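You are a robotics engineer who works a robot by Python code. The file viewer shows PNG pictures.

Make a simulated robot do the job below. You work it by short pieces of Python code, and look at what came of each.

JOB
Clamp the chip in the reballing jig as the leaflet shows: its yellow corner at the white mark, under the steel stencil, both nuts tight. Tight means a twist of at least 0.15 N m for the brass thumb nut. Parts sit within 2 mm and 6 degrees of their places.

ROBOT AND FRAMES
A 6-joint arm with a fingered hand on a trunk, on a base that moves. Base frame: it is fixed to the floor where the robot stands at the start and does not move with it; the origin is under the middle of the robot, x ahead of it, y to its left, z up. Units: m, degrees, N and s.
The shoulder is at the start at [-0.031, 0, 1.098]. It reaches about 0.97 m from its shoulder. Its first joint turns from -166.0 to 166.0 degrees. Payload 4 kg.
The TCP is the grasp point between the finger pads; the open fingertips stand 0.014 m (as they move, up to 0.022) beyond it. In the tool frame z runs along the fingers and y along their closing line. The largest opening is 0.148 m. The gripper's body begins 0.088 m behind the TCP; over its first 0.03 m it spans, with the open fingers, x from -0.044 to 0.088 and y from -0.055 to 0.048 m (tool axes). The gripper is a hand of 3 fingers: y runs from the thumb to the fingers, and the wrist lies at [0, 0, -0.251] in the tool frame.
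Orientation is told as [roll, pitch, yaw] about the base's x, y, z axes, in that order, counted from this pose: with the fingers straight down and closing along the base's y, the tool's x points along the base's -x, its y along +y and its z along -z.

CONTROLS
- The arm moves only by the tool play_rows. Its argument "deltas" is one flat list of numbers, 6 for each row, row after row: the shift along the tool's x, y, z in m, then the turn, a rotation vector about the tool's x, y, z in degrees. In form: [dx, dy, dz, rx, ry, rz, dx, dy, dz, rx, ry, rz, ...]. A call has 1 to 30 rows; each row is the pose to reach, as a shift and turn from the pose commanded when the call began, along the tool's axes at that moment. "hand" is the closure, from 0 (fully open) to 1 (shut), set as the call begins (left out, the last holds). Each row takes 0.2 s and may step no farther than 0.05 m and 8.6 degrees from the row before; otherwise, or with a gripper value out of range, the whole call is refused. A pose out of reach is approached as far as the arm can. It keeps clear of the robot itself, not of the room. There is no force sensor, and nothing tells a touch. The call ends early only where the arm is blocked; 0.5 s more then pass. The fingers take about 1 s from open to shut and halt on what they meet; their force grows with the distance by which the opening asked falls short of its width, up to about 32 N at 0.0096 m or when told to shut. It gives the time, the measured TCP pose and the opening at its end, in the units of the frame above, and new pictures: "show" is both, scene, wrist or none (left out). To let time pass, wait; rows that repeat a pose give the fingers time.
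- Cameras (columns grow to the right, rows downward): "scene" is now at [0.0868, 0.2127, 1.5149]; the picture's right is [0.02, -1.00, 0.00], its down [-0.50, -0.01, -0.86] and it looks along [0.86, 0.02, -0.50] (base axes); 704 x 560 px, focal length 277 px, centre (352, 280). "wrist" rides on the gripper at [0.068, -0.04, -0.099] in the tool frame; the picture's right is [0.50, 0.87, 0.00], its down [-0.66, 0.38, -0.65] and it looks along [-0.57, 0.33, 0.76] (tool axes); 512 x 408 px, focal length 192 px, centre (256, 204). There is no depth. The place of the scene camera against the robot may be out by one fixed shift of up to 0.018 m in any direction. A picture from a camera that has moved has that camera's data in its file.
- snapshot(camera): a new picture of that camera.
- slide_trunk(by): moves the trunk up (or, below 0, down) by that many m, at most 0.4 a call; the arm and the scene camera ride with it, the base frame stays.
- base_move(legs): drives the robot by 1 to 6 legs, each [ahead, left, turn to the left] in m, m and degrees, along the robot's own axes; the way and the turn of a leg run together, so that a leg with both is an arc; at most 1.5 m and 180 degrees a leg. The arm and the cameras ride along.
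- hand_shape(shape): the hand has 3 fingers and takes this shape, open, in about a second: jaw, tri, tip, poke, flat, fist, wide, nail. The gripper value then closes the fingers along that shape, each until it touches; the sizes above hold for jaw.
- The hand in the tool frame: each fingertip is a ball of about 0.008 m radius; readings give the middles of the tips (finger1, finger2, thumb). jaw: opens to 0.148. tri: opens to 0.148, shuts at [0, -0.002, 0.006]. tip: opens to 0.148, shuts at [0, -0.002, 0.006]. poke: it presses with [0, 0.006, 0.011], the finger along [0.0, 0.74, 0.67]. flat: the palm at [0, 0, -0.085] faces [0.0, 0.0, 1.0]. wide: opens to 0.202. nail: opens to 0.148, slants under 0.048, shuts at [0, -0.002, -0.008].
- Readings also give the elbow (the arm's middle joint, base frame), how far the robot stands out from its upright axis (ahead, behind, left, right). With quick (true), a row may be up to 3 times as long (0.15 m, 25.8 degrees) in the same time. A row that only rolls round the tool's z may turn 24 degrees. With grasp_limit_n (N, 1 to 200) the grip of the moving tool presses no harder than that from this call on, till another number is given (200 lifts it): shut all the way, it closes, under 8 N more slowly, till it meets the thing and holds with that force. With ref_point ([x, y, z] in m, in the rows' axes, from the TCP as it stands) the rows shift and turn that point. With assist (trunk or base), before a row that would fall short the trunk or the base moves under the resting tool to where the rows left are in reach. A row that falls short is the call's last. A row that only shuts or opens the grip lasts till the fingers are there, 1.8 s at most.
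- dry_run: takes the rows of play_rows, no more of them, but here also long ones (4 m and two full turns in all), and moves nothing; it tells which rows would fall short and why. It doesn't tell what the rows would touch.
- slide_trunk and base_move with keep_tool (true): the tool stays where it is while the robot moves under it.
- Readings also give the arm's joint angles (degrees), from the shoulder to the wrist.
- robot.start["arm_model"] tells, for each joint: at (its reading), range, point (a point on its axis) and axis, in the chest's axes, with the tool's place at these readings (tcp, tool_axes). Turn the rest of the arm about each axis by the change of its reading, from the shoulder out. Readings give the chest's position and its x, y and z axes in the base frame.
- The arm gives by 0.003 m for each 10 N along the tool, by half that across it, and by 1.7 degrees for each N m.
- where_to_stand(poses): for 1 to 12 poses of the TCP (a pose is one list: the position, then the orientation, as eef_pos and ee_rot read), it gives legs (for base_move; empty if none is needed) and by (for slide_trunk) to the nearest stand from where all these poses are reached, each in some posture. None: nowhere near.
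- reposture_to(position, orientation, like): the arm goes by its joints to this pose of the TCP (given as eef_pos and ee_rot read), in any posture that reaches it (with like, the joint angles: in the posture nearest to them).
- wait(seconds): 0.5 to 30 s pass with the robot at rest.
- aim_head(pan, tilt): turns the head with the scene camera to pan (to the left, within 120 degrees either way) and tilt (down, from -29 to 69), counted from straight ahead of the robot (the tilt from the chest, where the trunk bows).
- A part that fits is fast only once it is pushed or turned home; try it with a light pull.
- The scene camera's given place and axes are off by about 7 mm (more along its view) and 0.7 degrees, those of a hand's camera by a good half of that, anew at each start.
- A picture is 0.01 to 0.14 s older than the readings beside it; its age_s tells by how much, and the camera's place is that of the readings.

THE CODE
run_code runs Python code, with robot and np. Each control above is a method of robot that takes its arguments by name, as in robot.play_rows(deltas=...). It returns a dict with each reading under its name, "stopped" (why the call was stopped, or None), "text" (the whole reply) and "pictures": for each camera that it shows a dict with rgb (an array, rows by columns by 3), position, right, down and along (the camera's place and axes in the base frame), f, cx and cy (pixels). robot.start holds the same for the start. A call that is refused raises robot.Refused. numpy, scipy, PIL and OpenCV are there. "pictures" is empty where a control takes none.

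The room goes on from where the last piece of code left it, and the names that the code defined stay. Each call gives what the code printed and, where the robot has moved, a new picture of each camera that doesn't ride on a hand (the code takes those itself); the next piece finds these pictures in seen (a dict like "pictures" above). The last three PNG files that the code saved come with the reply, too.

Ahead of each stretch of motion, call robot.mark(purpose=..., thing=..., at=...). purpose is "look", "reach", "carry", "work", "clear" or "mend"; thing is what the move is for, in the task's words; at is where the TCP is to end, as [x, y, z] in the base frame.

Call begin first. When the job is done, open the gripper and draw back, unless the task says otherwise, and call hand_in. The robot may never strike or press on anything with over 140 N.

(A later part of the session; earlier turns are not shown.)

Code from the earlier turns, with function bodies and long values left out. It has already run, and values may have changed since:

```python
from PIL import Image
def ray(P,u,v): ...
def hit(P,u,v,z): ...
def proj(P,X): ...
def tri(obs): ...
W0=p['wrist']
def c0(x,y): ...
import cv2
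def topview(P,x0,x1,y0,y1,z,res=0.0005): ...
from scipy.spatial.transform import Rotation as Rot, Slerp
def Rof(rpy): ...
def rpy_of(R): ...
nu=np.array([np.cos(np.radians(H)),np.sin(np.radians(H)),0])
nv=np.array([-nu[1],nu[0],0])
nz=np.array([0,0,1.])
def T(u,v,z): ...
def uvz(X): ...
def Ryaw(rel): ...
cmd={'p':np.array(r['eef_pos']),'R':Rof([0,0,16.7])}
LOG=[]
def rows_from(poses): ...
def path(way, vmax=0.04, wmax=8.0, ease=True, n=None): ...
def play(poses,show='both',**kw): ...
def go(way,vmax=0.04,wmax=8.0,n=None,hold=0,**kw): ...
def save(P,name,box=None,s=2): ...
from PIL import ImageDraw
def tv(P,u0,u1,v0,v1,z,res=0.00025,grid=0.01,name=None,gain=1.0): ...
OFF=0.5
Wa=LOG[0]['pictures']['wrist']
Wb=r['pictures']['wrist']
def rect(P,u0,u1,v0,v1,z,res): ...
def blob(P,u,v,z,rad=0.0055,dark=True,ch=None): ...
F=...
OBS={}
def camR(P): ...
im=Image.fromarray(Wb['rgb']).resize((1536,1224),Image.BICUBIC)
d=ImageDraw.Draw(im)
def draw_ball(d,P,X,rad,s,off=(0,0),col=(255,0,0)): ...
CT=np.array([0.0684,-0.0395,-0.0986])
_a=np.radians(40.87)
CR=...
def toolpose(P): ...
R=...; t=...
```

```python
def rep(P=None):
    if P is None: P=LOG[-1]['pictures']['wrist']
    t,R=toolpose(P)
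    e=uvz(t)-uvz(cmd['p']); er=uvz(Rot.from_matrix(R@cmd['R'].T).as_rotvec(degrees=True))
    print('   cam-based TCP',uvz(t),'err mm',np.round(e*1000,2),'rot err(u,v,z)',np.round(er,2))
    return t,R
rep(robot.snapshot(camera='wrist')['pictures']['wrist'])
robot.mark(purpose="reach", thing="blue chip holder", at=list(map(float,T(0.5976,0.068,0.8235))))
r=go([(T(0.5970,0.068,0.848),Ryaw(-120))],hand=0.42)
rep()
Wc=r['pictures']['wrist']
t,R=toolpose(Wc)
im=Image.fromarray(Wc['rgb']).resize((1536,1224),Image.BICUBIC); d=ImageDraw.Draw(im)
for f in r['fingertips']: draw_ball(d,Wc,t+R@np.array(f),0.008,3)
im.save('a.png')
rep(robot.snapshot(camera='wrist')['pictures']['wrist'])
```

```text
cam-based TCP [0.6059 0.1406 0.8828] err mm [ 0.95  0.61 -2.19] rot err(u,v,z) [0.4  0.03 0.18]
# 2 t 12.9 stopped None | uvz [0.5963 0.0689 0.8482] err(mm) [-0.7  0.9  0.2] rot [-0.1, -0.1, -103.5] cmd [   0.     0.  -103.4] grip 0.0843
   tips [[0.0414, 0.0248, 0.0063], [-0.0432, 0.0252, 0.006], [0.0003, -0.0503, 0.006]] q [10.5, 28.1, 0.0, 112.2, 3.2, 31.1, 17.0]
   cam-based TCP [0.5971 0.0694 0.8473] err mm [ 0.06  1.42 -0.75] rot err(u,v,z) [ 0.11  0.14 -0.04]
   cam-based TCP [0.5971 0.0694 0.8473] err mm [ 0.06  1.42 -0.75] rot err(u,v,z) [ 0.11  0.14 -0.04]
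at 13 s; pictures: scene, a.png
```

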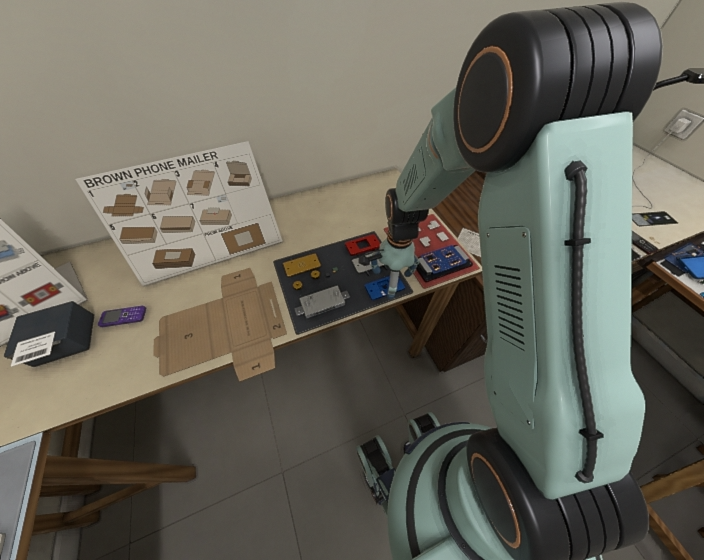

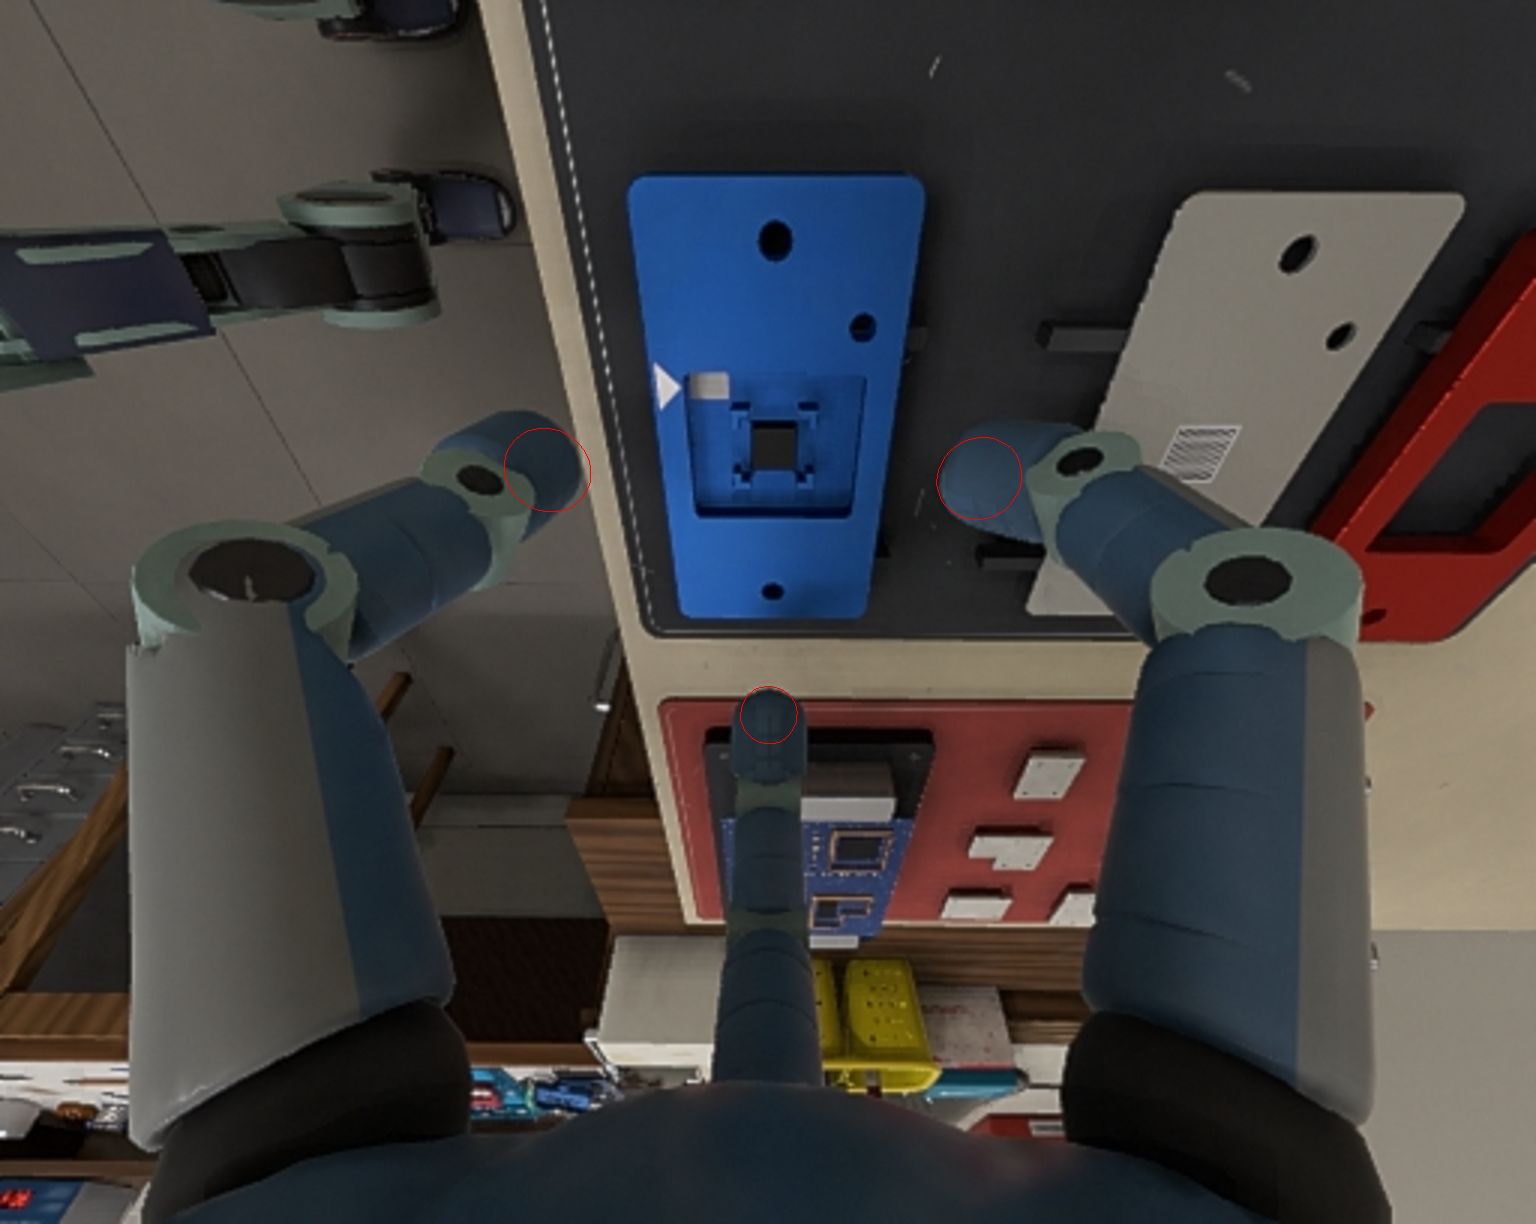

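```python
from scipy.optimize import least_squares
VIEWS={0:Wa,1:Wb,2:Wc}
PTS={n:tri([(VIEWS[i],*p_) for i,p_ in o])[0] for n,o in OBS.items()}
for n in ['blueL','blueR','blueK','steelL','steelK','redR','s2','s3']:
    u,v,z=uvz(PTS[n])
    if n=='redR' or n=='s2': continue
    pc,ic=blob(Wc,u,v,z,dark=not n.startswith('s3'),rad=0.005)
    print(n,uvz(PTS[n]),np.round(ic,4))
    OBS[n]=OBS[n][:2]+[(2,pc)]
def corr(P,x):
    # apply a mount correction x (dt in camera axes, rotvec) to a picture's camera data
    Rc=camR(P); R2=Rc@Rot.from_rotvec(x[3:6]).as_matrix()
    Q=dict(P); Q['position']=P['position']+Rc@x[:3]; Q['right'],Q['down'],Q['along']=R2.T; 
    return Q
def bundle(OBS,VIEWS,extra=None):
    names=list(OBS)
    X0=np.concatenate([np.zeros(6)]+[tri([(VIEWS[i],*p_) for i,p_ in OBS[n]])[0] for n in names])
    def res(x):
        V={i:corr(P,x) for i,P in VIEWS.items()}
        o=[x[:3]/0.0025,x[3:6]/np.radians(0.3)]
        for k,n in enumerate(names):
            for i,p_ in OBS[n]: o.append((proj(V[i],x[6+3*k:9+3*k])-p_)/0.2)
        if extra: o.append(extra(x))
        return np.concatenate(o)
    s=least_squares(res,X0,loss='soft_l1')
    C=np.linalg.inv(s.jac.T@s.jac)
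    print('dt mm',s.x[:3]*1000,'+-',np.sqrt(np.diag(C))[:3]*1000,'rot',np.degrees(s.x[3:6]),'+-',np.degrees(np.sqrt(np.diag(C))[3:6]),'rms',np.sqrt((s.fun[6:]**2).mean())*0.2)
    print('dt in tool axes',CR@s.x[:3]*1000)
    return s.x[:6],{n:s.x[6+3*k:9+3*k] for k,n in enumerate(names)}
xc,PT=bundle(OBS,VIEWS)
for n in PT: print(n,uvz(PT[n]))
tv(Wc,0.57,0.63,0.055,0.125,0.819,res=0.00006,grid=0.005,name='a.png',gain=1.6)
```

```text
blueL [0.5976 0.1294 0.8198] [0.5984 0.1304 0.0062]
blueR [0.5976 0.0468 0.8203] [0.5984 0.0472 0.0059]
blueK [0.6155 0.1145 0.8198] [0.6163 0.1154 0.0052]
steelL [0.6999 0.1267 0.8149] [0.7004 0.1274 0.0059]
steelK [0.7184 0.1113 0.8144] [0.7188 0.1123 0.0049]
s3 [0.6259 0.1537 0.8054] [0.6266 0.1547 0.0021]
dt mm [1.1574 1.5761 1.3516] +- [0.5504 2.1031 2.3658] rot [ 0.0654 -0.0061  0.0289] +- [0.1228 0.1757 0.1995] rms 0.050670810066935926
dt in tool axes [-1.2193  2.0404 -0.0092]
blueL [0.5996 0.1284 0.8196]
blueR [0.5996 0.0444 0.8191]
blueK [0.6175 0.1134 0.8195]
steelL [0.7021 0.1253 0.8143]
steelR [0.7022 0.0417 0.8142]
steelK [0.7203 0.1102 0.8141]
redL [0.7723 0.1205 0.8205]
redR [0.7716 0.0371 0.8211]
redK [0.7898 0.1058 0.821 ]
goldR [0.7704 0.2401 0.8145]
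nut2 [0.7153 0.2558 0.8208]
s1 [0.7239 0.1675 0.8043]
s2 [0.682  0.1508 0.8057]
s3 [0.6278 0.1527 0.8053]
s4 [0.7119 0.1679 0.8038]
at 13 s; pictures: a.png
```

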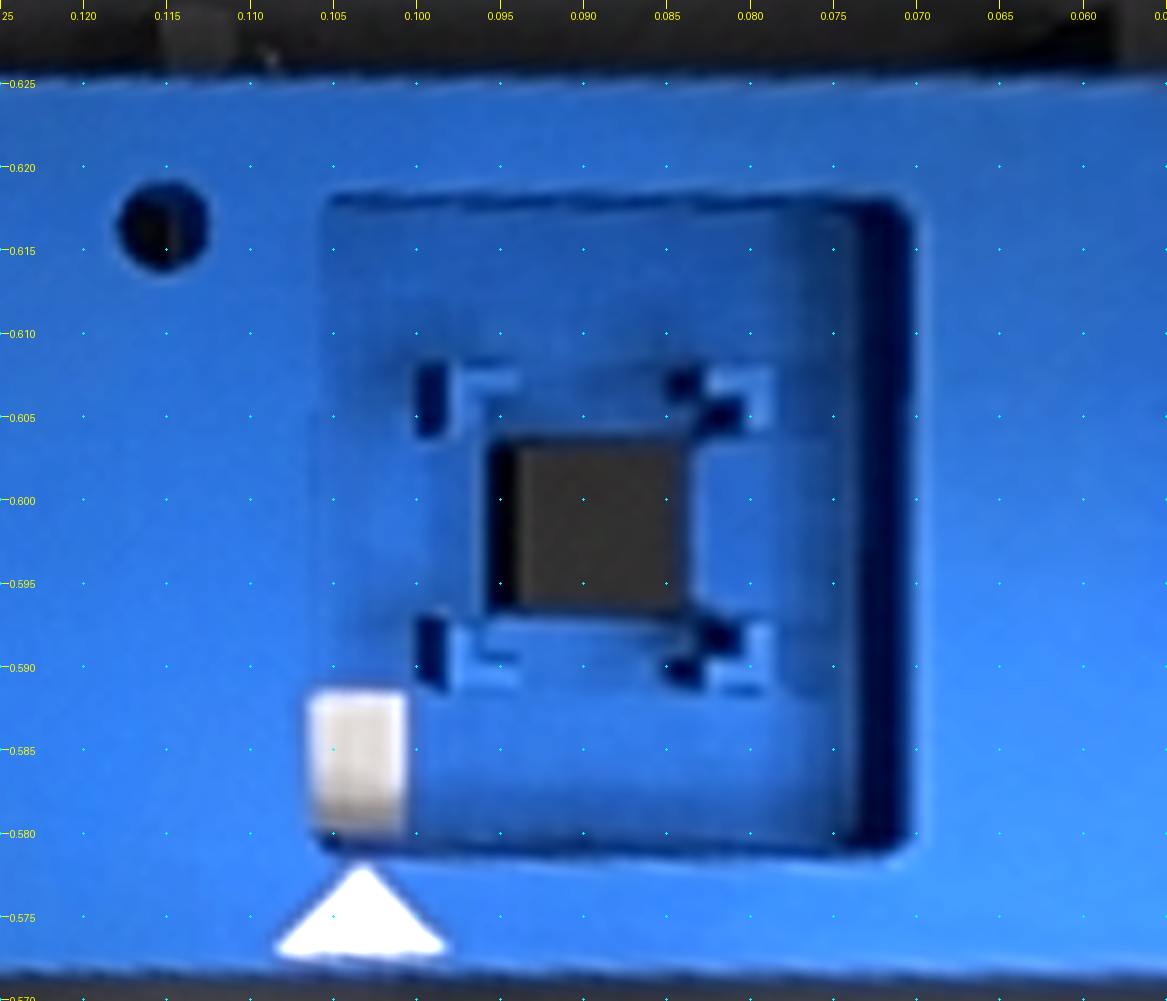

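```python
r=go([(T(0.5995,0.0653,0.8222),Ryaw(-120))],vmax=0.012)
t,R=rep()
Wd=r['pictures']['wrist']
def show_tips(r,name,x=None):
    P=r['pictures']['wrist']; t,R=toolpose(P); Q=corr(P,xc if x is None else x)
    im=Image.fromarray(P['rgb']).resize((1536,1224),Image.BICUBIC); d=ImageDraw.Draw(im)
    for f in r['fingertips']: draw_ball(d,Q,t+R@np.array(f),0.008,3)
    im.crop((300,100,1236,900)).save(name)
show_tips(r,'a.png')
```

```text
# 3 t 14.4 stopped None | uvz [0.5992 0.065  0.8219] err(mm) [-0.3 -0.3 -0.3] rot [-0.1, -0.1, -103.4] cmd [   0.     0.  -103.4] grip 0.086
   tips [[0.0439, 0.026, 0.0063], [-0.0443, 0.0259, 0.006], [0.0003, -0.0503, 0.006]] q [10.6, 31.7, 0.0, 111.3, 3.5, 28.4, 16.5]
   cam-based TCP [0.5996 0.0661 0.8207] err mm [ 0.14  0.83 -1.49] rot err(u,v,z) [ 0.14  0.09 -0.  ]
at 14 s; pictures: scene, a.png
```

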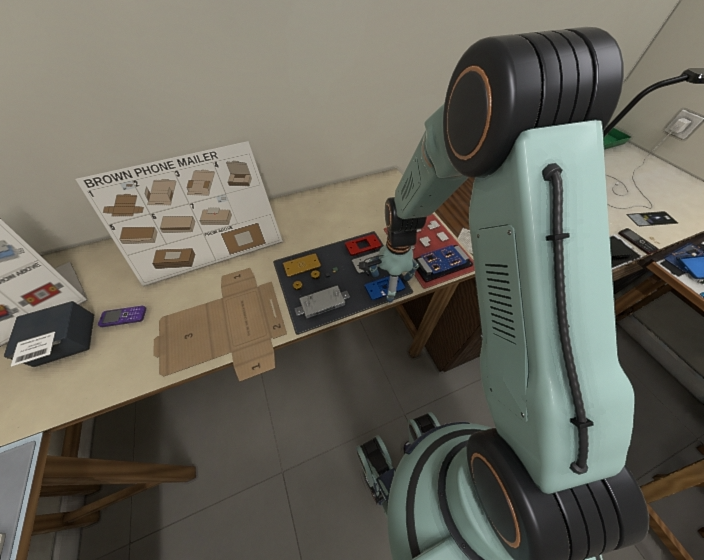

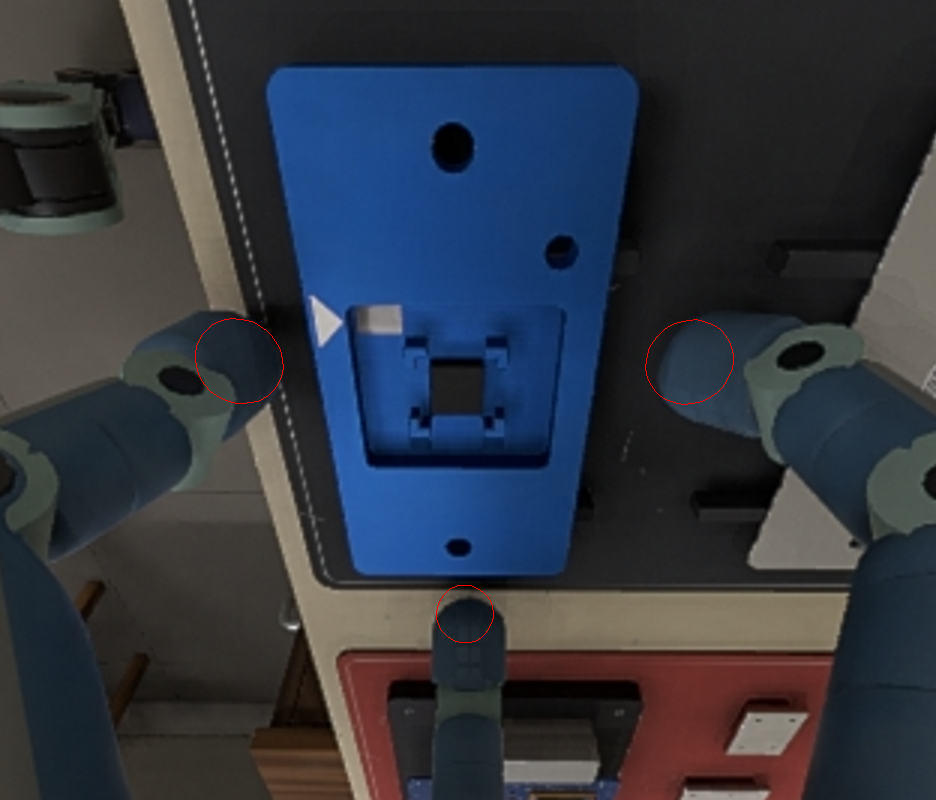

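```python
r=go([(T(0.5990,0.0653,0.8222),Ryaw(-120))],hand=0.72,grasp_limit_n=12,hold=3)
t,R=rep()
show_tips(r,'a.png')
print(r['text'])
```

```text
# 4 t 15.9 stopped None | uvz [0.5993 0.0652 0.8218] err(mm) [ 0.3 -0.1 -0.4] rot [-0.1, -0.1, -103.4] cmd [   0.     0.  -103.4] grip 0.0587
   tips [[0.031, 0.0182, 0.0045], [-0.0291, 0.0175, 0.0047], [-0.0002, -0.0374, 0.0064]] q [10.6, 31.7, 0.0, 111.3, 3.5, 28.4, 16.5]
   cam-based TCP [0.5996 0.0662 0.8206] err mm [ 0.64  0.95 -1.58] rot err(u,v,z) [0.13 0.07 0.02]
t: 15.9
eef_pos: [0.5557, 0.2337, 0.8218]
ee_rot: [-0.1, -0.1, -103.4]
grip_width: 0.0587
shape: jaw
fingertips: [[0.031, 0.0182, 0.0045], [-0.0291, 0.0175, 0.0047], [-0.0002, -0.0374, 0.0064]]
joint angles: [10.6, 31.7, 0.0, 111.3, 3.5, 28.4, 16.5]
elbow: [0.3584, 0.2206, 1.359]
joints allow a turn about the tool's z of: [150.0, -190.0]
trunk travel left (down, up): [-0.25, 0.067]
robot x, y, heading: [0.1156, 0.1923, 16.7]
stands out: [0.498, 0.293, 0.353, 0.26]
chest position: [0.0617, 0.1744, 1.1026]
chest axes: [[0.9464, 0.2839, -0.1542], [-0.2874, 0.9578, 0.0], [0.1477, 0.0443, 0.988]]
head pan, tilt: [-22.0, 54.9]
at 16 s; pictures: scene, a.png
```

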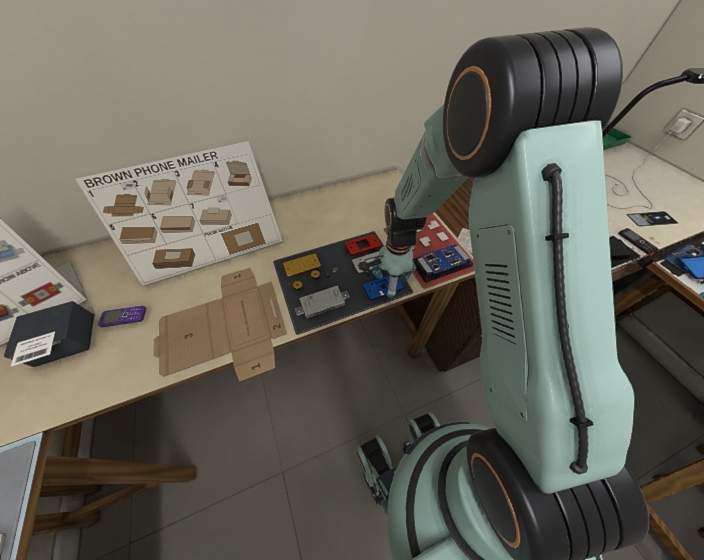

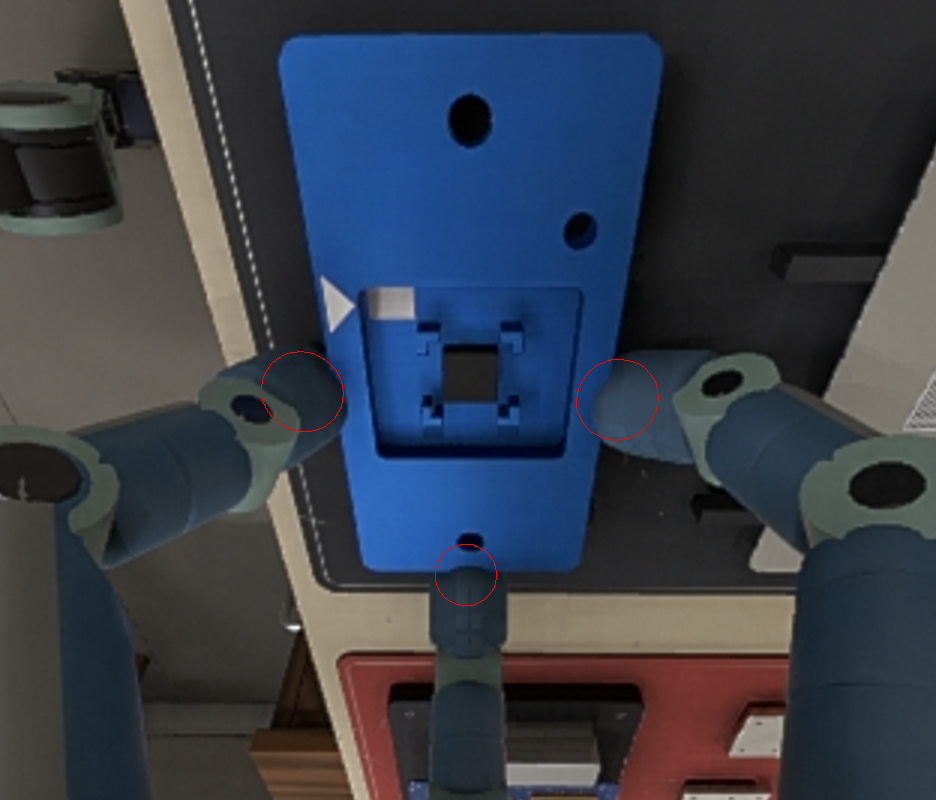

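```python
from scipy.ndimage import map_coordinates, gaussian_filter1d
TB=np.stack([nu,nv,nz],1)   # table axes in base frame
def projN(P,X):
    D=X-P['position']; Z=D@P['along']
    return np.stack([P['cx']+P['f']*(D@P['right'])/Z,P['cy']+P['f']*(D@P['down'])/Z],-1)
def seg(a,b,n,sign=1):
    a=np.array(a,float);b=np.array(b,float);tt=(b-a)/np.linalg.norm(b-a)
    return [(a+(b-a)*s,tt*sign) for s in np.linspace(0,1,n)]
def circ(c,rad,n,a0=0,a1=360,sign=1):
    return [(np.array(c,float)+rad*np.array([np.cos(k),np.sin(k),0]),sign*np.array([-np.sin(k),np.cos(k),0])) for k in np.radians(np.linspace(a0,a1,n,endpoint=False))]
def poseM(x): return TB@Rot.from_rotvec(x[3:6]).as_matrix(), TB@x[:3]
def edge_obs(P,g,M,x,rng=3.0,thr=3):
    # tangent is counter-clockwise round the bright region (seen from above)
    R,t=poseM(x); A=np.array([m[0] for m in M]); Tn=np.array([m[1] for m in M])
    N=np.cross(Tn,[0,0,1.])
    p0=projN(P,A@R.T+t); p1=projN(P,(A+Tn*1e-4)@R.T+t); p2=projN(P,(A+N*1e-4)@R.T+t)
    d=p1-p0; d/=np.linalg.norm(d,axis=1)[:,None]; n=np.stack([d[:,1],-d[:,0]],1); n*=np.sign(((p2-p0)*n).sum(1))[:,None]
    s=np.arange(-rng-1,rng+1.01,0.1); out=[]
    for i in range(len(M)):
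        q=p0[i]+s[:,None]*n[i]-OFF
        if q.min()<1 or q[:,0].max()>g.shape[1]-2 or q[:,1].max()>g.shape[0]-2: continue
        pr=np.mean([map_coordinates(g,[q[:,1]+k*d[i,1],q[:,0]+k*d[i,0]],order=1) for k in (-0.7,0,0.7)],0)
        gr=-gaussian_filter1d(pr,5,order=1)*10; gr[:10]=0; gr[-10:]=0
        j=gr.argmax()
        if gr[j]<thr or j<=10 or j>=len(s)-11: continue
        w=np.clip(gr[max(j-8,0):j+9]-0.5*gr[j],0,None); sj=(w*s[max(j-8,0):j+9]).sum()/w.sum()
        out.append((i,p0[i]+sj*n[i],n[i]))
    return out
def fit(views,Mf,x0,free=(0,1,2,3,4,5),rngs=(4,2,1.5),thr=3,extra0=(),verbose=True):
    # views: list of (P, gray); Mf(extra) -> model
    x=np.concatenate([x0,extra0]).astype(float); free=list(free)+list(range(6,len(x)))
    for rng in rngs:
        O=[edge_obs(P,g,Mf(x[6:]),x,rng,thr) for P,g in views]
        def res(y):
            xx=x.copy(); xx[free]=y; R,t=poseM(xx); A=np.array([m[0] for m in Mf(xx[6:])]); o=[]
            for (P,g),ob in zip(views,O):
                if not ob: continue
                pp=projN(P,A[[k[0] for k in ob]]@R.T+t)
                o.append(((pp-np.array([k[1] for k in ob]))*np.array([k[2] for k in ob])).sum(1))
            return np.concatenate(o)
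        s=least_squares(res,x[free],loss='cauchy',f_scale=0.3,x_scale='jac'); x[free]=s.x
    if verbose: print('fit',np.round(x[:3],5),'rot deg',np.round(np.degrees(x[3:6]),2),'extra',np.round(x[6:],5),'n',len(s.fun),'med',np.round(np.median(abs(s.fun)),2))
    return x
def drawM(P,M,x,name,box=None,s=5):
    R,t=poseM(x); pp=projN(P,np.array([m[0] for m in M])@R.T+t)
    if box is None: box=(int(pp[:,0].min())-20,int(pp[:,1].min())-20,int(pp[:,0].max())+20,int(pp[:,1].max())+20)
    im=Image.fromarray(P['rgb']).crop(box); im=im.resize((im.width*s,im.height*s),Image.BICUBIC); d=ImageDraw.Draw(im)
    for q in (pp-box[:2])*s: d.ellipse([q[0]-1,q[1]-1,q[0]+1,q[1]+1],fill=(0,255,0))
    im.save(name)
def rectM(a,b,c=0.004,n=(12,22),z=0):
    return seg((a,-b+c,z),(a,b-c,z),n[1])+seg((a-c,b,z),(-a+c,b,z),n[0])+seg((-a,b-c,z),(-a,-b+c,z),n[1])+seg((-a+c,-b,z),(a-c,-b,z),n[0])
def plateM(e):
    e=list(e)+[0.027,0.052,0.0032,0.0026][len(e):]
    return rectM(e[0],e[1])+circ((0,0.042,0),e[2],16,sign=-1)+circ((0,-0.042,0),e[2],16,sign=-1)+circ((0.018,0.027,0),e[3],12,sign=-1)
def gch(P,w): return P['rgb'].astype(float)@np.array(w,float)
wB=(0,0.3,0.7)
C=lambda P:corr(P,xc)
xb0=fit([(C(P),gch(P,wB)) for P in (Wb,Wc,Wd)],plateM,np.array([0.5996,0.0864,0.8195,0,0,0]),extra0=(0.027,0.052,0.0032,0.0026))
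for P in (Wc,Wd): fit([(C(P),gch(P,wB))],lambda e:plateM(xb0[6:]),xb0[:6])
We=LOG[4]['pictures']['wrist']
xb1=fit([(C(We),gch(We,wB))],lambda e:plateM(xb0[6:]),xb0[:6]+[0.002,0.003,0,0,0,0],rngs=(6,4,2,1.5))
drawM(C(We),plateM(xb0[6:]),xb1,'a.png')
wG=(1/3,1/3,1/3)
baseM=lambda e:rectM(e[0],e[1],c=0.002)
xbase=fit([(C(P),gch(P,wG)) for P in (Wa,Wb)],baseM,np.array([0.6225,0.2662,0.821,0,0,0]),free=(0,1,2,5),extra0=(0.030,0.056),rngs=(2,1.5,1.2))
drawM(C(Wa),baseM(xbase[6:])+circ((0,0.042,0),0.003,12)+circ((0,-0.042,0),0.003,12)+circ((0.018,0.027,0),0.002,12)+circ((0,0.042,0.023),0.003,12)+circ((0,-0.042,0.023),0.003,12),xbase,'b.png',s=8)
drawM(C(Wb),baseM(xbase[6:])+circ((0,-0.042,0),0.003,16)+circ((0,-0.042,0.023),0.003,16),xbase,'c.png',box=(280,20,390,120),s=10)
```

```text
fit [0.5996 0.0863 0.8191] rot deg [ 0.33  0.   -0.05] extra [0.0269 0.0518 0.003  0.0026] n 282 med 0.17
fit [0.5996 0.0862 0.8188] rot deg [-0.11 -0.25 -0.09] extra [] n 110 med 0.09
fit [0.5986 0.0856 0.8175] rot deg [-0.11 -0.32  0.01] extra [] n 112 med 0.09
fit [0.6013 0.0892 0.8185] rot deg [-1.02 -0.42  0.22] extra [] n 103 med 0.1
fit [0.6223 0.2663 0.8206] rot deg [0.   0.   0.15] extra [0.0297 0.0557] n 98 med 0.11
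at 16 s; pictures: a.png, b.png, c.png
```

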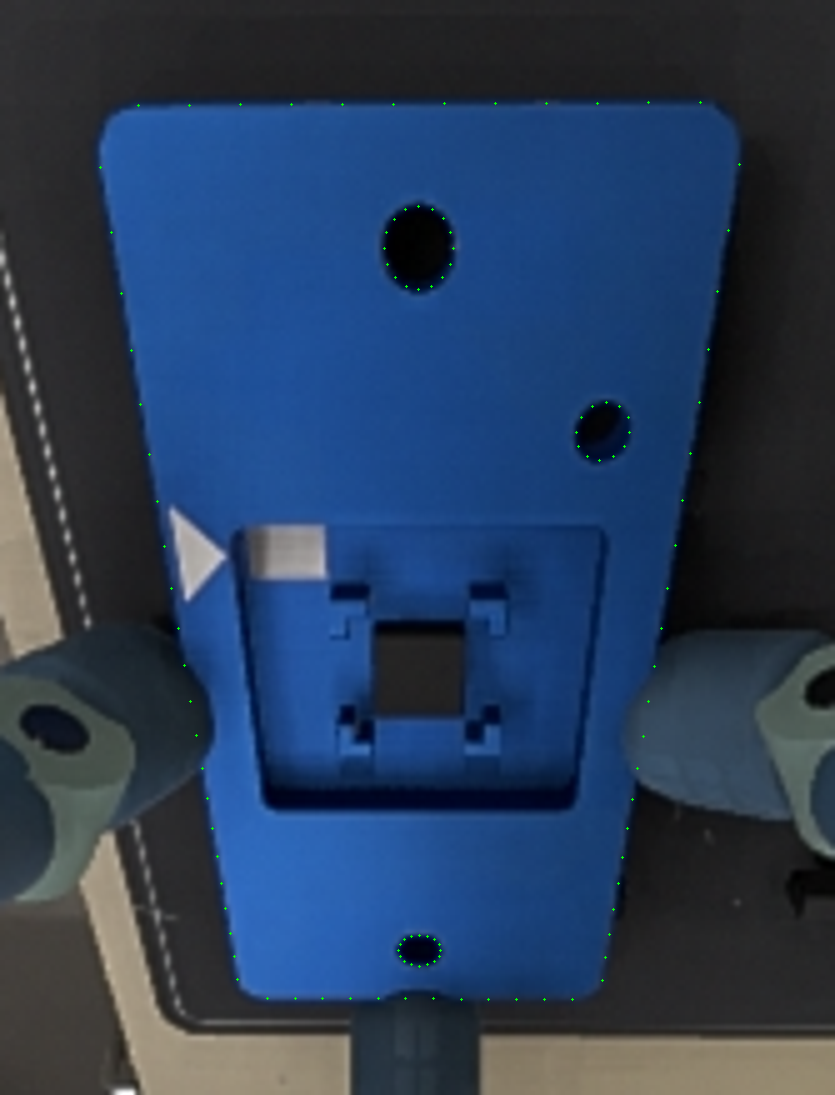

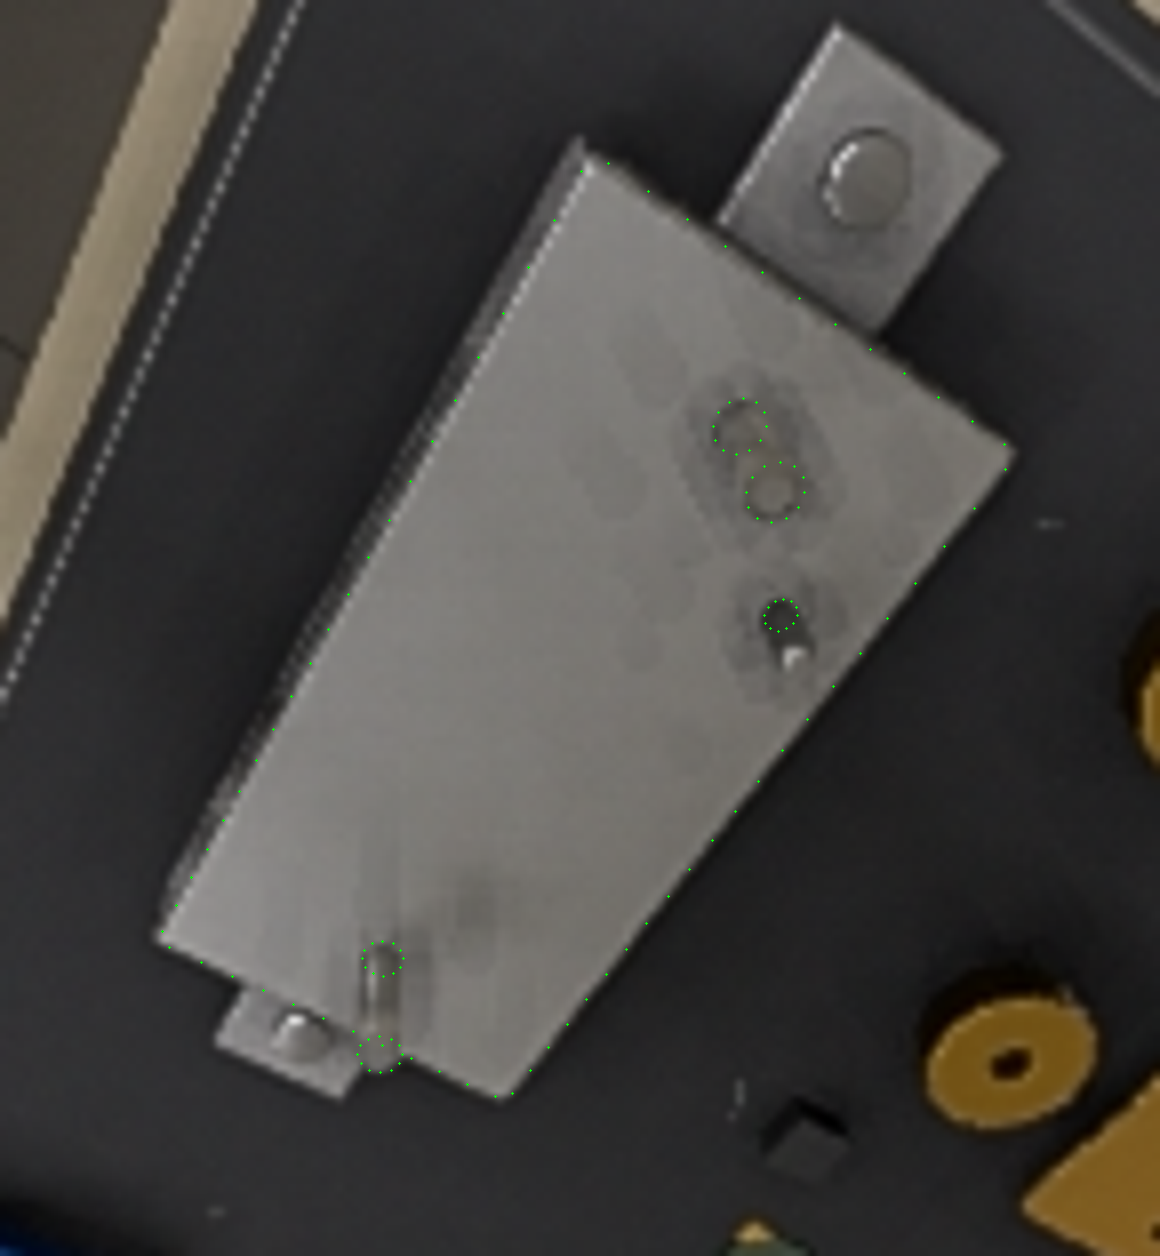

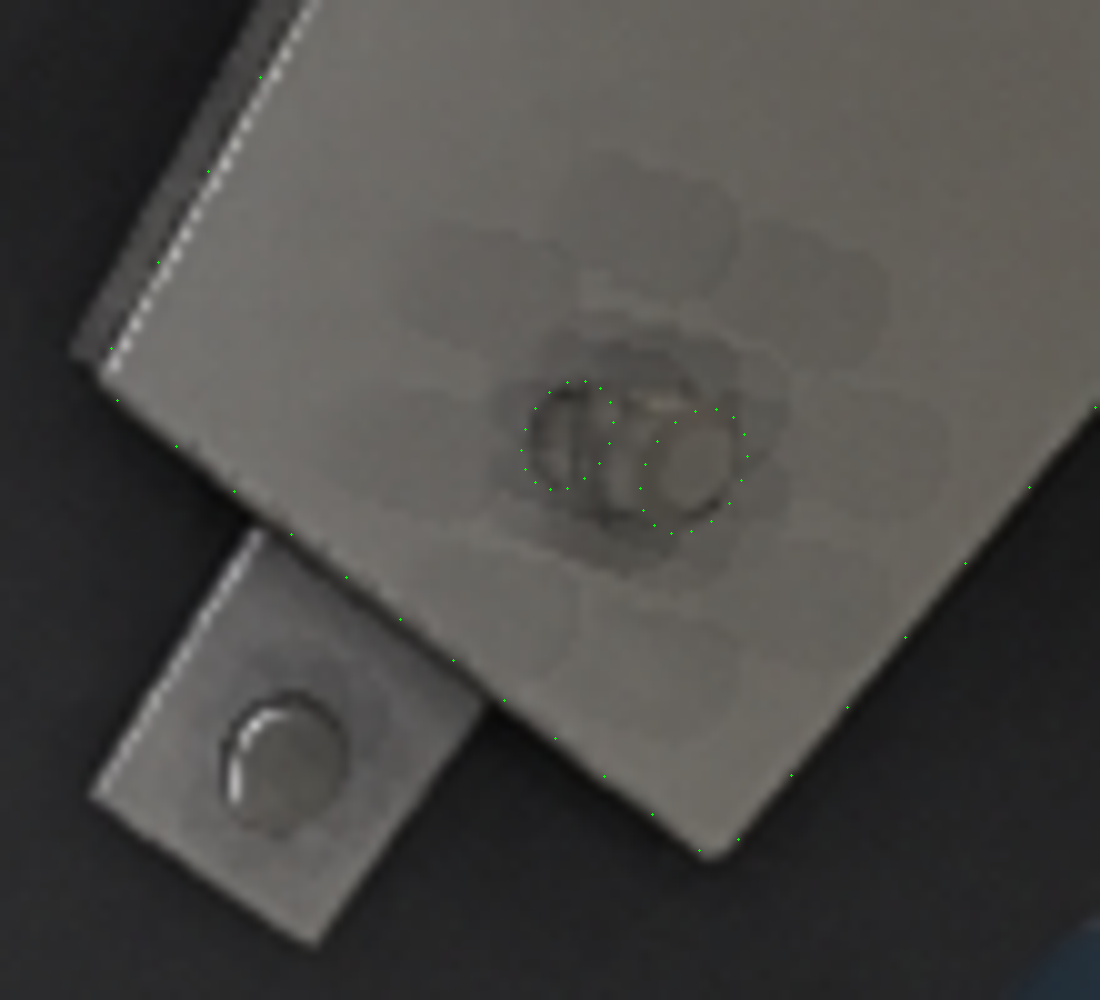

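```python
def snap():
    P=robot.snapshot(camera='wrist')['pictures']['wrist']; return P
Wf=snap(); rep(Wf)
def shift(A,B,box):
    a=cv2.cvtColor(A['rgb'],cv2.COLOR_RGB2GRAY).astype(np.float32)[box[1]:box[3],box[0]:box[2]]
    b=cv2.cvtColor(B['rgb'],cv2.COLOR_RGB2GRAY).astype(np.float32)[box[1]:box[3],box[0]:box[2]]
    M=np.eye(2,3,dtype=np.float32)
    cc,M=cv2.findTransformECC(a,b,M,cv2.MOTION_TRANSLATION,(3,100,1e-6),None,3); return M[:,2]
for box in [(350,20,460,120),(285,220,340,290)]:
    print(shift(Wd,We,box),shift(We,Wf,box))
for P in (Wa,Wb,Wc,Wd,We,Wf): print(P['age_s'],P['position'])
wS=(1/3,1/3,1/3)
xs0=fit([(C(P),gch(P,wS)) for P in (Wa,Wb)],plateM,np.array([0.7021,0.0835,0.8143,0,0,0]),free=(0,1,2,5),extra0=(0.027,0.052,0.003,0.0026),rngs=(2,1.5))
for P in (Wa,Wb,Wc,Wd,We,Wf): fit([(C(P),gch(P,wS))],lambda e:plateM(xs0[6:]),xs0[:6],free=(0,1,2,5),rngs=(3,2,1.5))
```

```text
cam-based TCP [0.5996 0.0662 0.8206] err mm [ 0.64  0.95 -1.58] rot err(u,v,z) [0.13 0.07 0.02]
[1.2193 1.3945] [ 0.0014 -0.0055]
[0.3228 0.8957] [ 0.0111 -0.0109]
0.104 [0.4423 0.4824 1.0081]
0.105 [0.4832 0.3613 0.9819]
0.089 [0.5301 0.3127 0.946 ]
0.089 [0.5334 0.3102 0.9195]
0.106 [0.5333 0.3103 0.9194]
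0.106 [0.5333 0.3103 0.9194]
fit [0.7026 0.0831 0.8137] rot deg [ 0.    0.   -0.05] extra [0.0275 0.0522 0.0027 0.0023] n 210 med 0.08
fit [0.7026 0.0829 0.8136] rot deg [ 0.    0.   -0.06] extra [] n 98 med 0.1
fit [0.7027 0.083  0.8135] rot deg [ 0.    0.   -0.04] extra [] n 112 med 0.05
fit [0.7033 0.0829 0.8129] rot deg [ 0.    0.   -0.04] extra [] n 78 med 0.17
fit [0.702  0.0824 0.8119] rot deg [ 0.    0.   -0.04] extra [] n 81 med 0.18
fit [0.7024 0.0823 0.8125] rot deg [0.   0.   0.13] extra [] n 70 med 0.15
fit [0.7024 0.0823 0.8125] rot deg [0.   0.   0.14] extra [] n 70 med 0.16
at 16 s; pictures: none, as the robot has not moved
```

```python
BASE=np.array([0.6223,0.2663,0.8206])
robot.mark(purpose="carry", thing="blue chip holder", at=list(map(float,T(0.6206,0.2433,0.830))))
def Rtilt(rel,ru=0,rv=0): return Rot.from_rotvec(ru*nu+rv*nv,degrees=True).as_matrix()@Ryaw(rel)
way=[(T(0.5990,0.0653,0.840),Ryaw(-120)),(T(0.603,0.095,0.868),Ryaw(-120)),(T(0.618,0.215,0.872),Ryaw(-120)),(T(0.6203,0.2435,0.8605),Ryaw(-120))]
r=go(way,vmax=0.03,show=None)
Wg=snap(); t,R=rep(Wg)
def carry_pose(x,Pfrom,Pto):
    # pose x of a held thing seen in Pfrom -> its expected pose in Pto
    R,t=poseM(x); A=C(Pfrom);B=C(Pto); D=camR(B)@camR(A).T
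    R2=D@R; t2=B['position']+D@(t-A['position'])
    return np.concatenate([TB.T@t2,Rot.from_matrix(TB.T@R2).as_rotvec()])
pm=lambda e:plateM(xb0[6:])
xe=carry_pose(xb1,Wf,Wg); print(xe)
xb2=fit([(C(Wg),gch(Wg,(-0.7,0,1)))],pm,xe,rngs=(4,2,1.5))
save(Wg,'a.png',s=3)
```

```text
# 5 t 18.4 stopped None | uvz [0.62   0.2423 0.8621] err(mm) [-0.3 -1.2  1.6] rot [-0.1, -0.2, -103.4] cmd [   0.     0.  -103.4] grip 0.0587
   tips [[0.0327, 0.0169, 0.0057], [-0.0279, 0.0171, 0.005], [0.0003, -0.0381, 0.0057]] q [-10.9, 28.9, 0.0, 107.0, -2.9, 35.5, 43.3]
   cam-based TCP [0.6197 0.2426 0.8613] err mm [-0.63 -0.86  0.8 ] rot err(u,v,z) [-0.    0.12  0.04]
[ 0.6213  0.2656  0.8592 -0.0201 -0.0064  0.0041]
fit [0.6205 0.2667 0.8589] rot deg [-1.35 -0.02  1.8 ] extra [] n 107 med 0.1
at 18 s; pictures: scene, a.png
```

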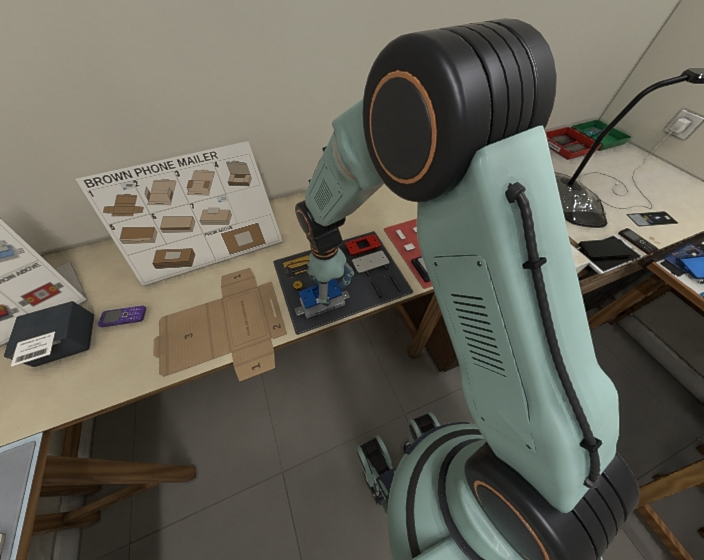

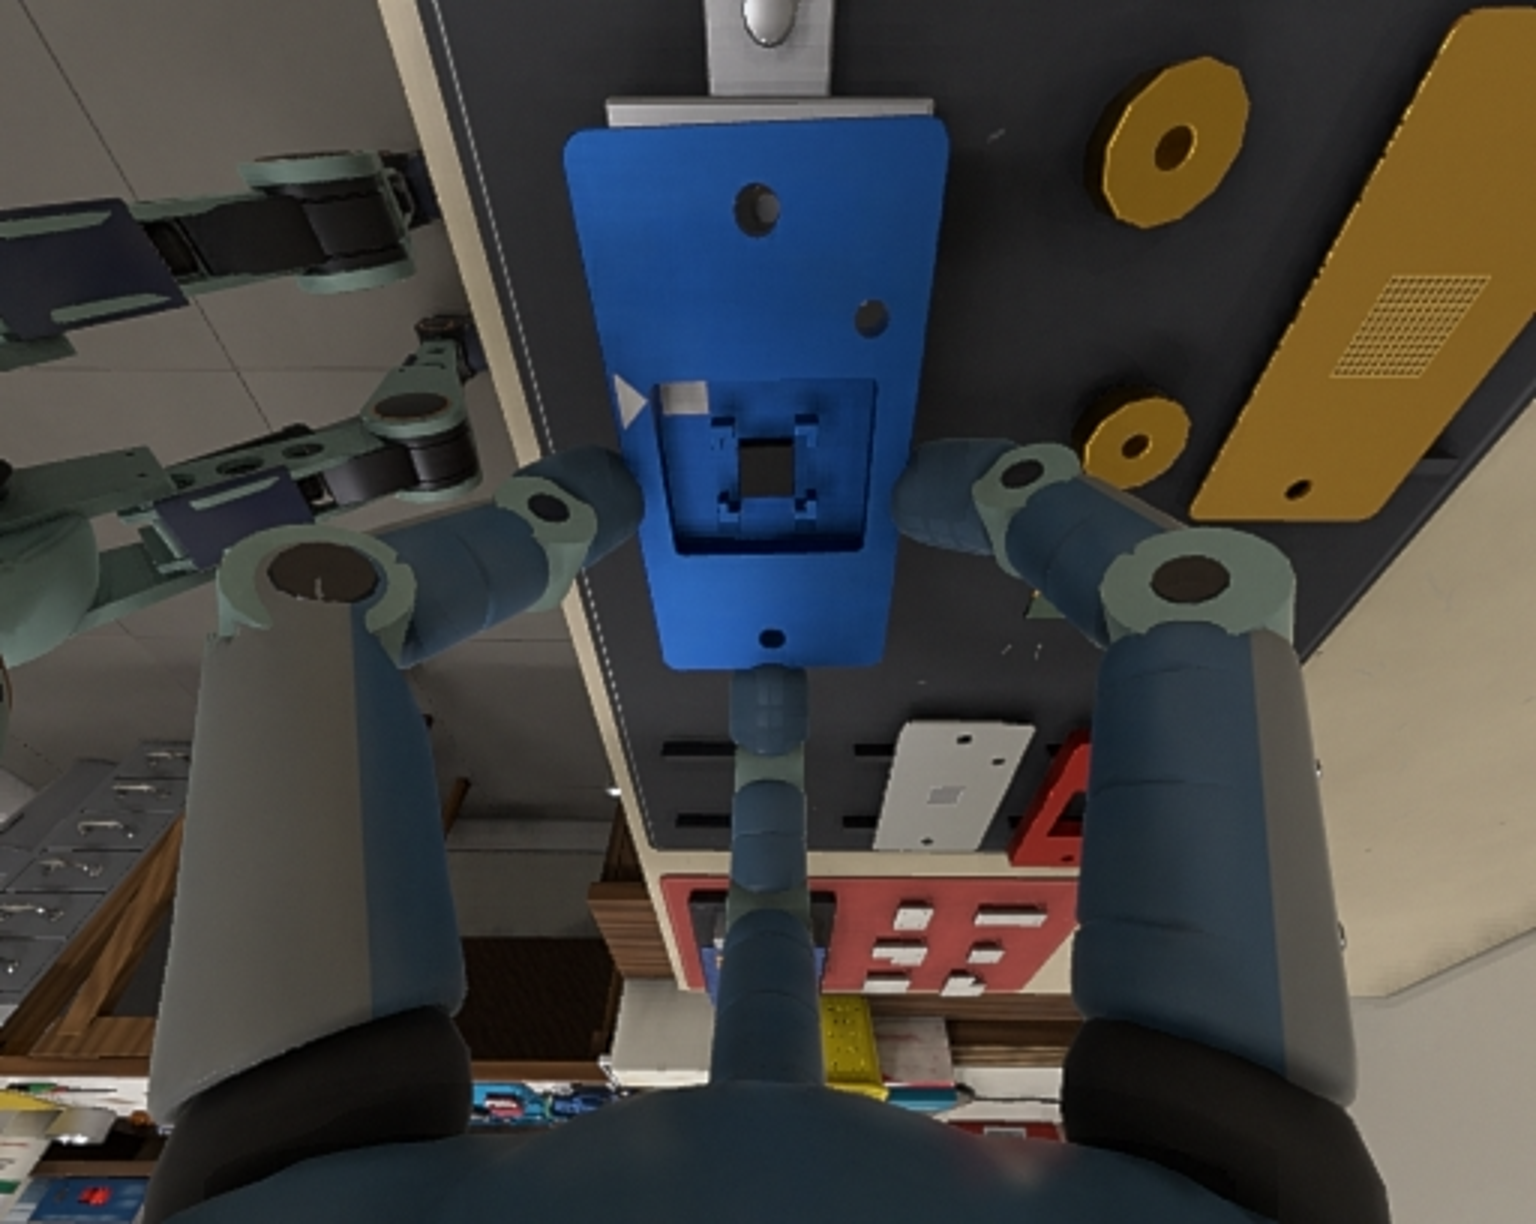

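```python
import time
Wh=snap()
xb3=fit([(C(Wh),gch(Wh,(-0.7,0,1)))],pm,xb2,rngs=(2,1.5))
a_,b_=0.0297,0.0557
endM=lambda e:seg((a_-0.002,b_,0),(0.014,b_,0),8)+seg((-0.014,b_,0),(-a_+0.002,b_,0),8)+seg((a_,b_-0.003,0),(a_,b_-0.001,0),4)+seg((-a_,b_-0.001,0),(-a_,b_-0.003,0),4)
xe=fit([(C(Wh),gch(Wh,wG))],endM,xbase[:6],free=(0,1,5),rngs=(3,1.5))
studs=circ((0,0.042,0.023),0.002,12)+circ((0,-0.042,0.023),0.002,12)
drawM(C(Wh),endM(0)+studs,xe,'a.png',box=(190,0,325,125),s=9)
xg0=fit([(C(P),gch(P,(1,0,-1))) for P in (Wa,Wb)],plateM,np.array([0.7704,0.282,0.8145,0,0,0]),free=(0,1,2,5),extra0=(0.027,0.052,0.003,0.0026),rngs=(2,1.5))
fit([(C(Wh),gch(Wh,(1,0,-1)))],lambda e:plateM(xg0[6:]),xg0[:6],free=(0,1,2,5),rngs=(2,1.5))
```

```text
fit [0.6205 0.2667 0.8589] rot deg [-1.35  0.01  1.8 ] extra [] n 106 med 0.1
fit [0.6219 0.2654 0.8206] rot deg [0.   0.   0.79] extra [] n 16 med 0.13
fit [0.7699 0.282  0.8147] rot deg [0.   0.   0.09] extra [0.0277 0.052  0.0024 0.0026] n 105 med 0.1
fit [0.7702 0.2812 0.8137] rot deg [0.   0.   0.07] extra [] n 61 med 0.07
at 18 s; pictures: a.png
```

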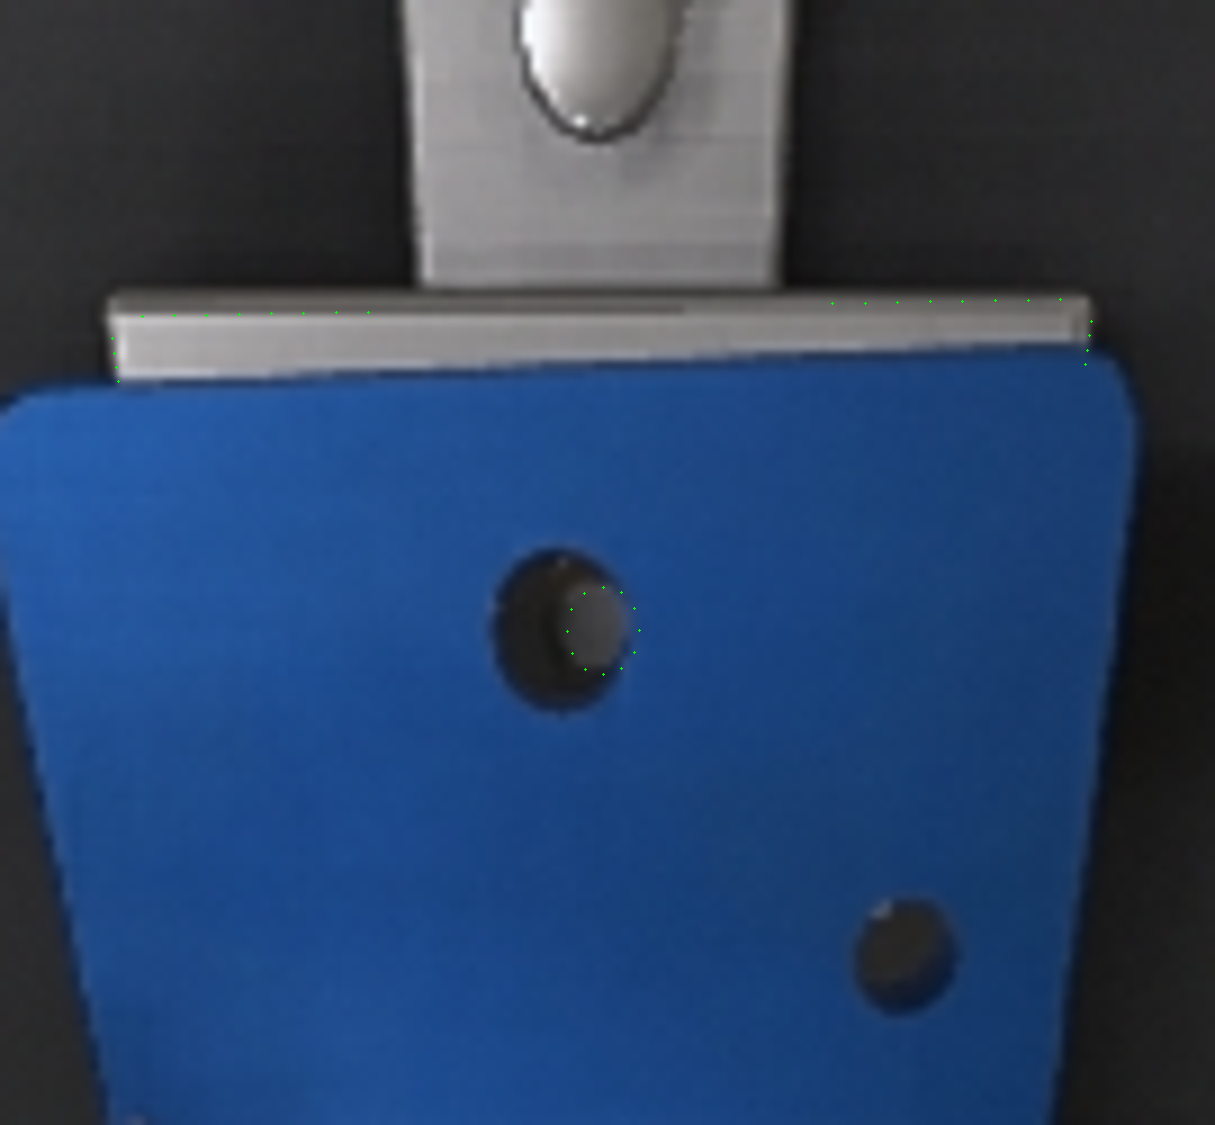

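```python
def servo(x,target,rot=(0,0,0),frac=1.0):
    # commanded pose that takes the held thing from pose x to target (uvz, rotvec deg)
    R,t=poseM(x); R2,t2=poseM(np.concatenate([target,np.radians(rot)]))
    D=R2@R.T
    return (t2+D@(cmd['p']-t), D@cmd['R'])
r=go([servo(xb3,[0.6211,0.2657,0.8525],(0,0,0.1))],n=2,show=None)
Wi=snap(); rep(Wi)
wb2=(-0.7,0,1)
xb4=fit([(C(Wi),gch(Wi,wb2))],pm,carry_pose(xb3,Wh,Wi),rngs=(3,2,1.5))
xB=np.array([0.6211,0.2657,0.8206,0,0,np.radians(0.1)])
baseD=rectM(0.030,0.056,c=0.001)+studs+circ((0.018,0.027,0.015),0.002,10)
drawM(C(Wi),baseD,xB,'a.png',box=(180,0,330,235),s=5)
drawM(C(Wi),baseD,xB,'b.png',box=(190,0,325,125),s=9)
```

```text
# 6 t 19.2 stopped None | uvz [0.6194 0.2423 0.8544] err(mm) [-0.7 -0.2  0.8] rot [-0.8, 1.3, -104.9] cmd [  -0.7    1.2 -105.1] grip 0.0585
   tips [[0.0319, 0.0185, 0.0046], [-0.0289, 0.0166, 0.0042], [0.0003, -0.0381, 0.0057]] q [-10.0, 29.6, 0.0, 107.3, -0.1, 34.1, 41.6]
   cam-based TCP [0.6215 0.2423 0.8541] err mm [ 1.33 -0.17  0.55] rot err(u,v,z) [0.19 0.04 0.13]
fit [0.6229 0.2662 0.8524] rot deg [ 0.54 -0.39 -0.38] extra [] n 106 med 0.11
at 19 s; pictures: scene, a.png, b.png
```

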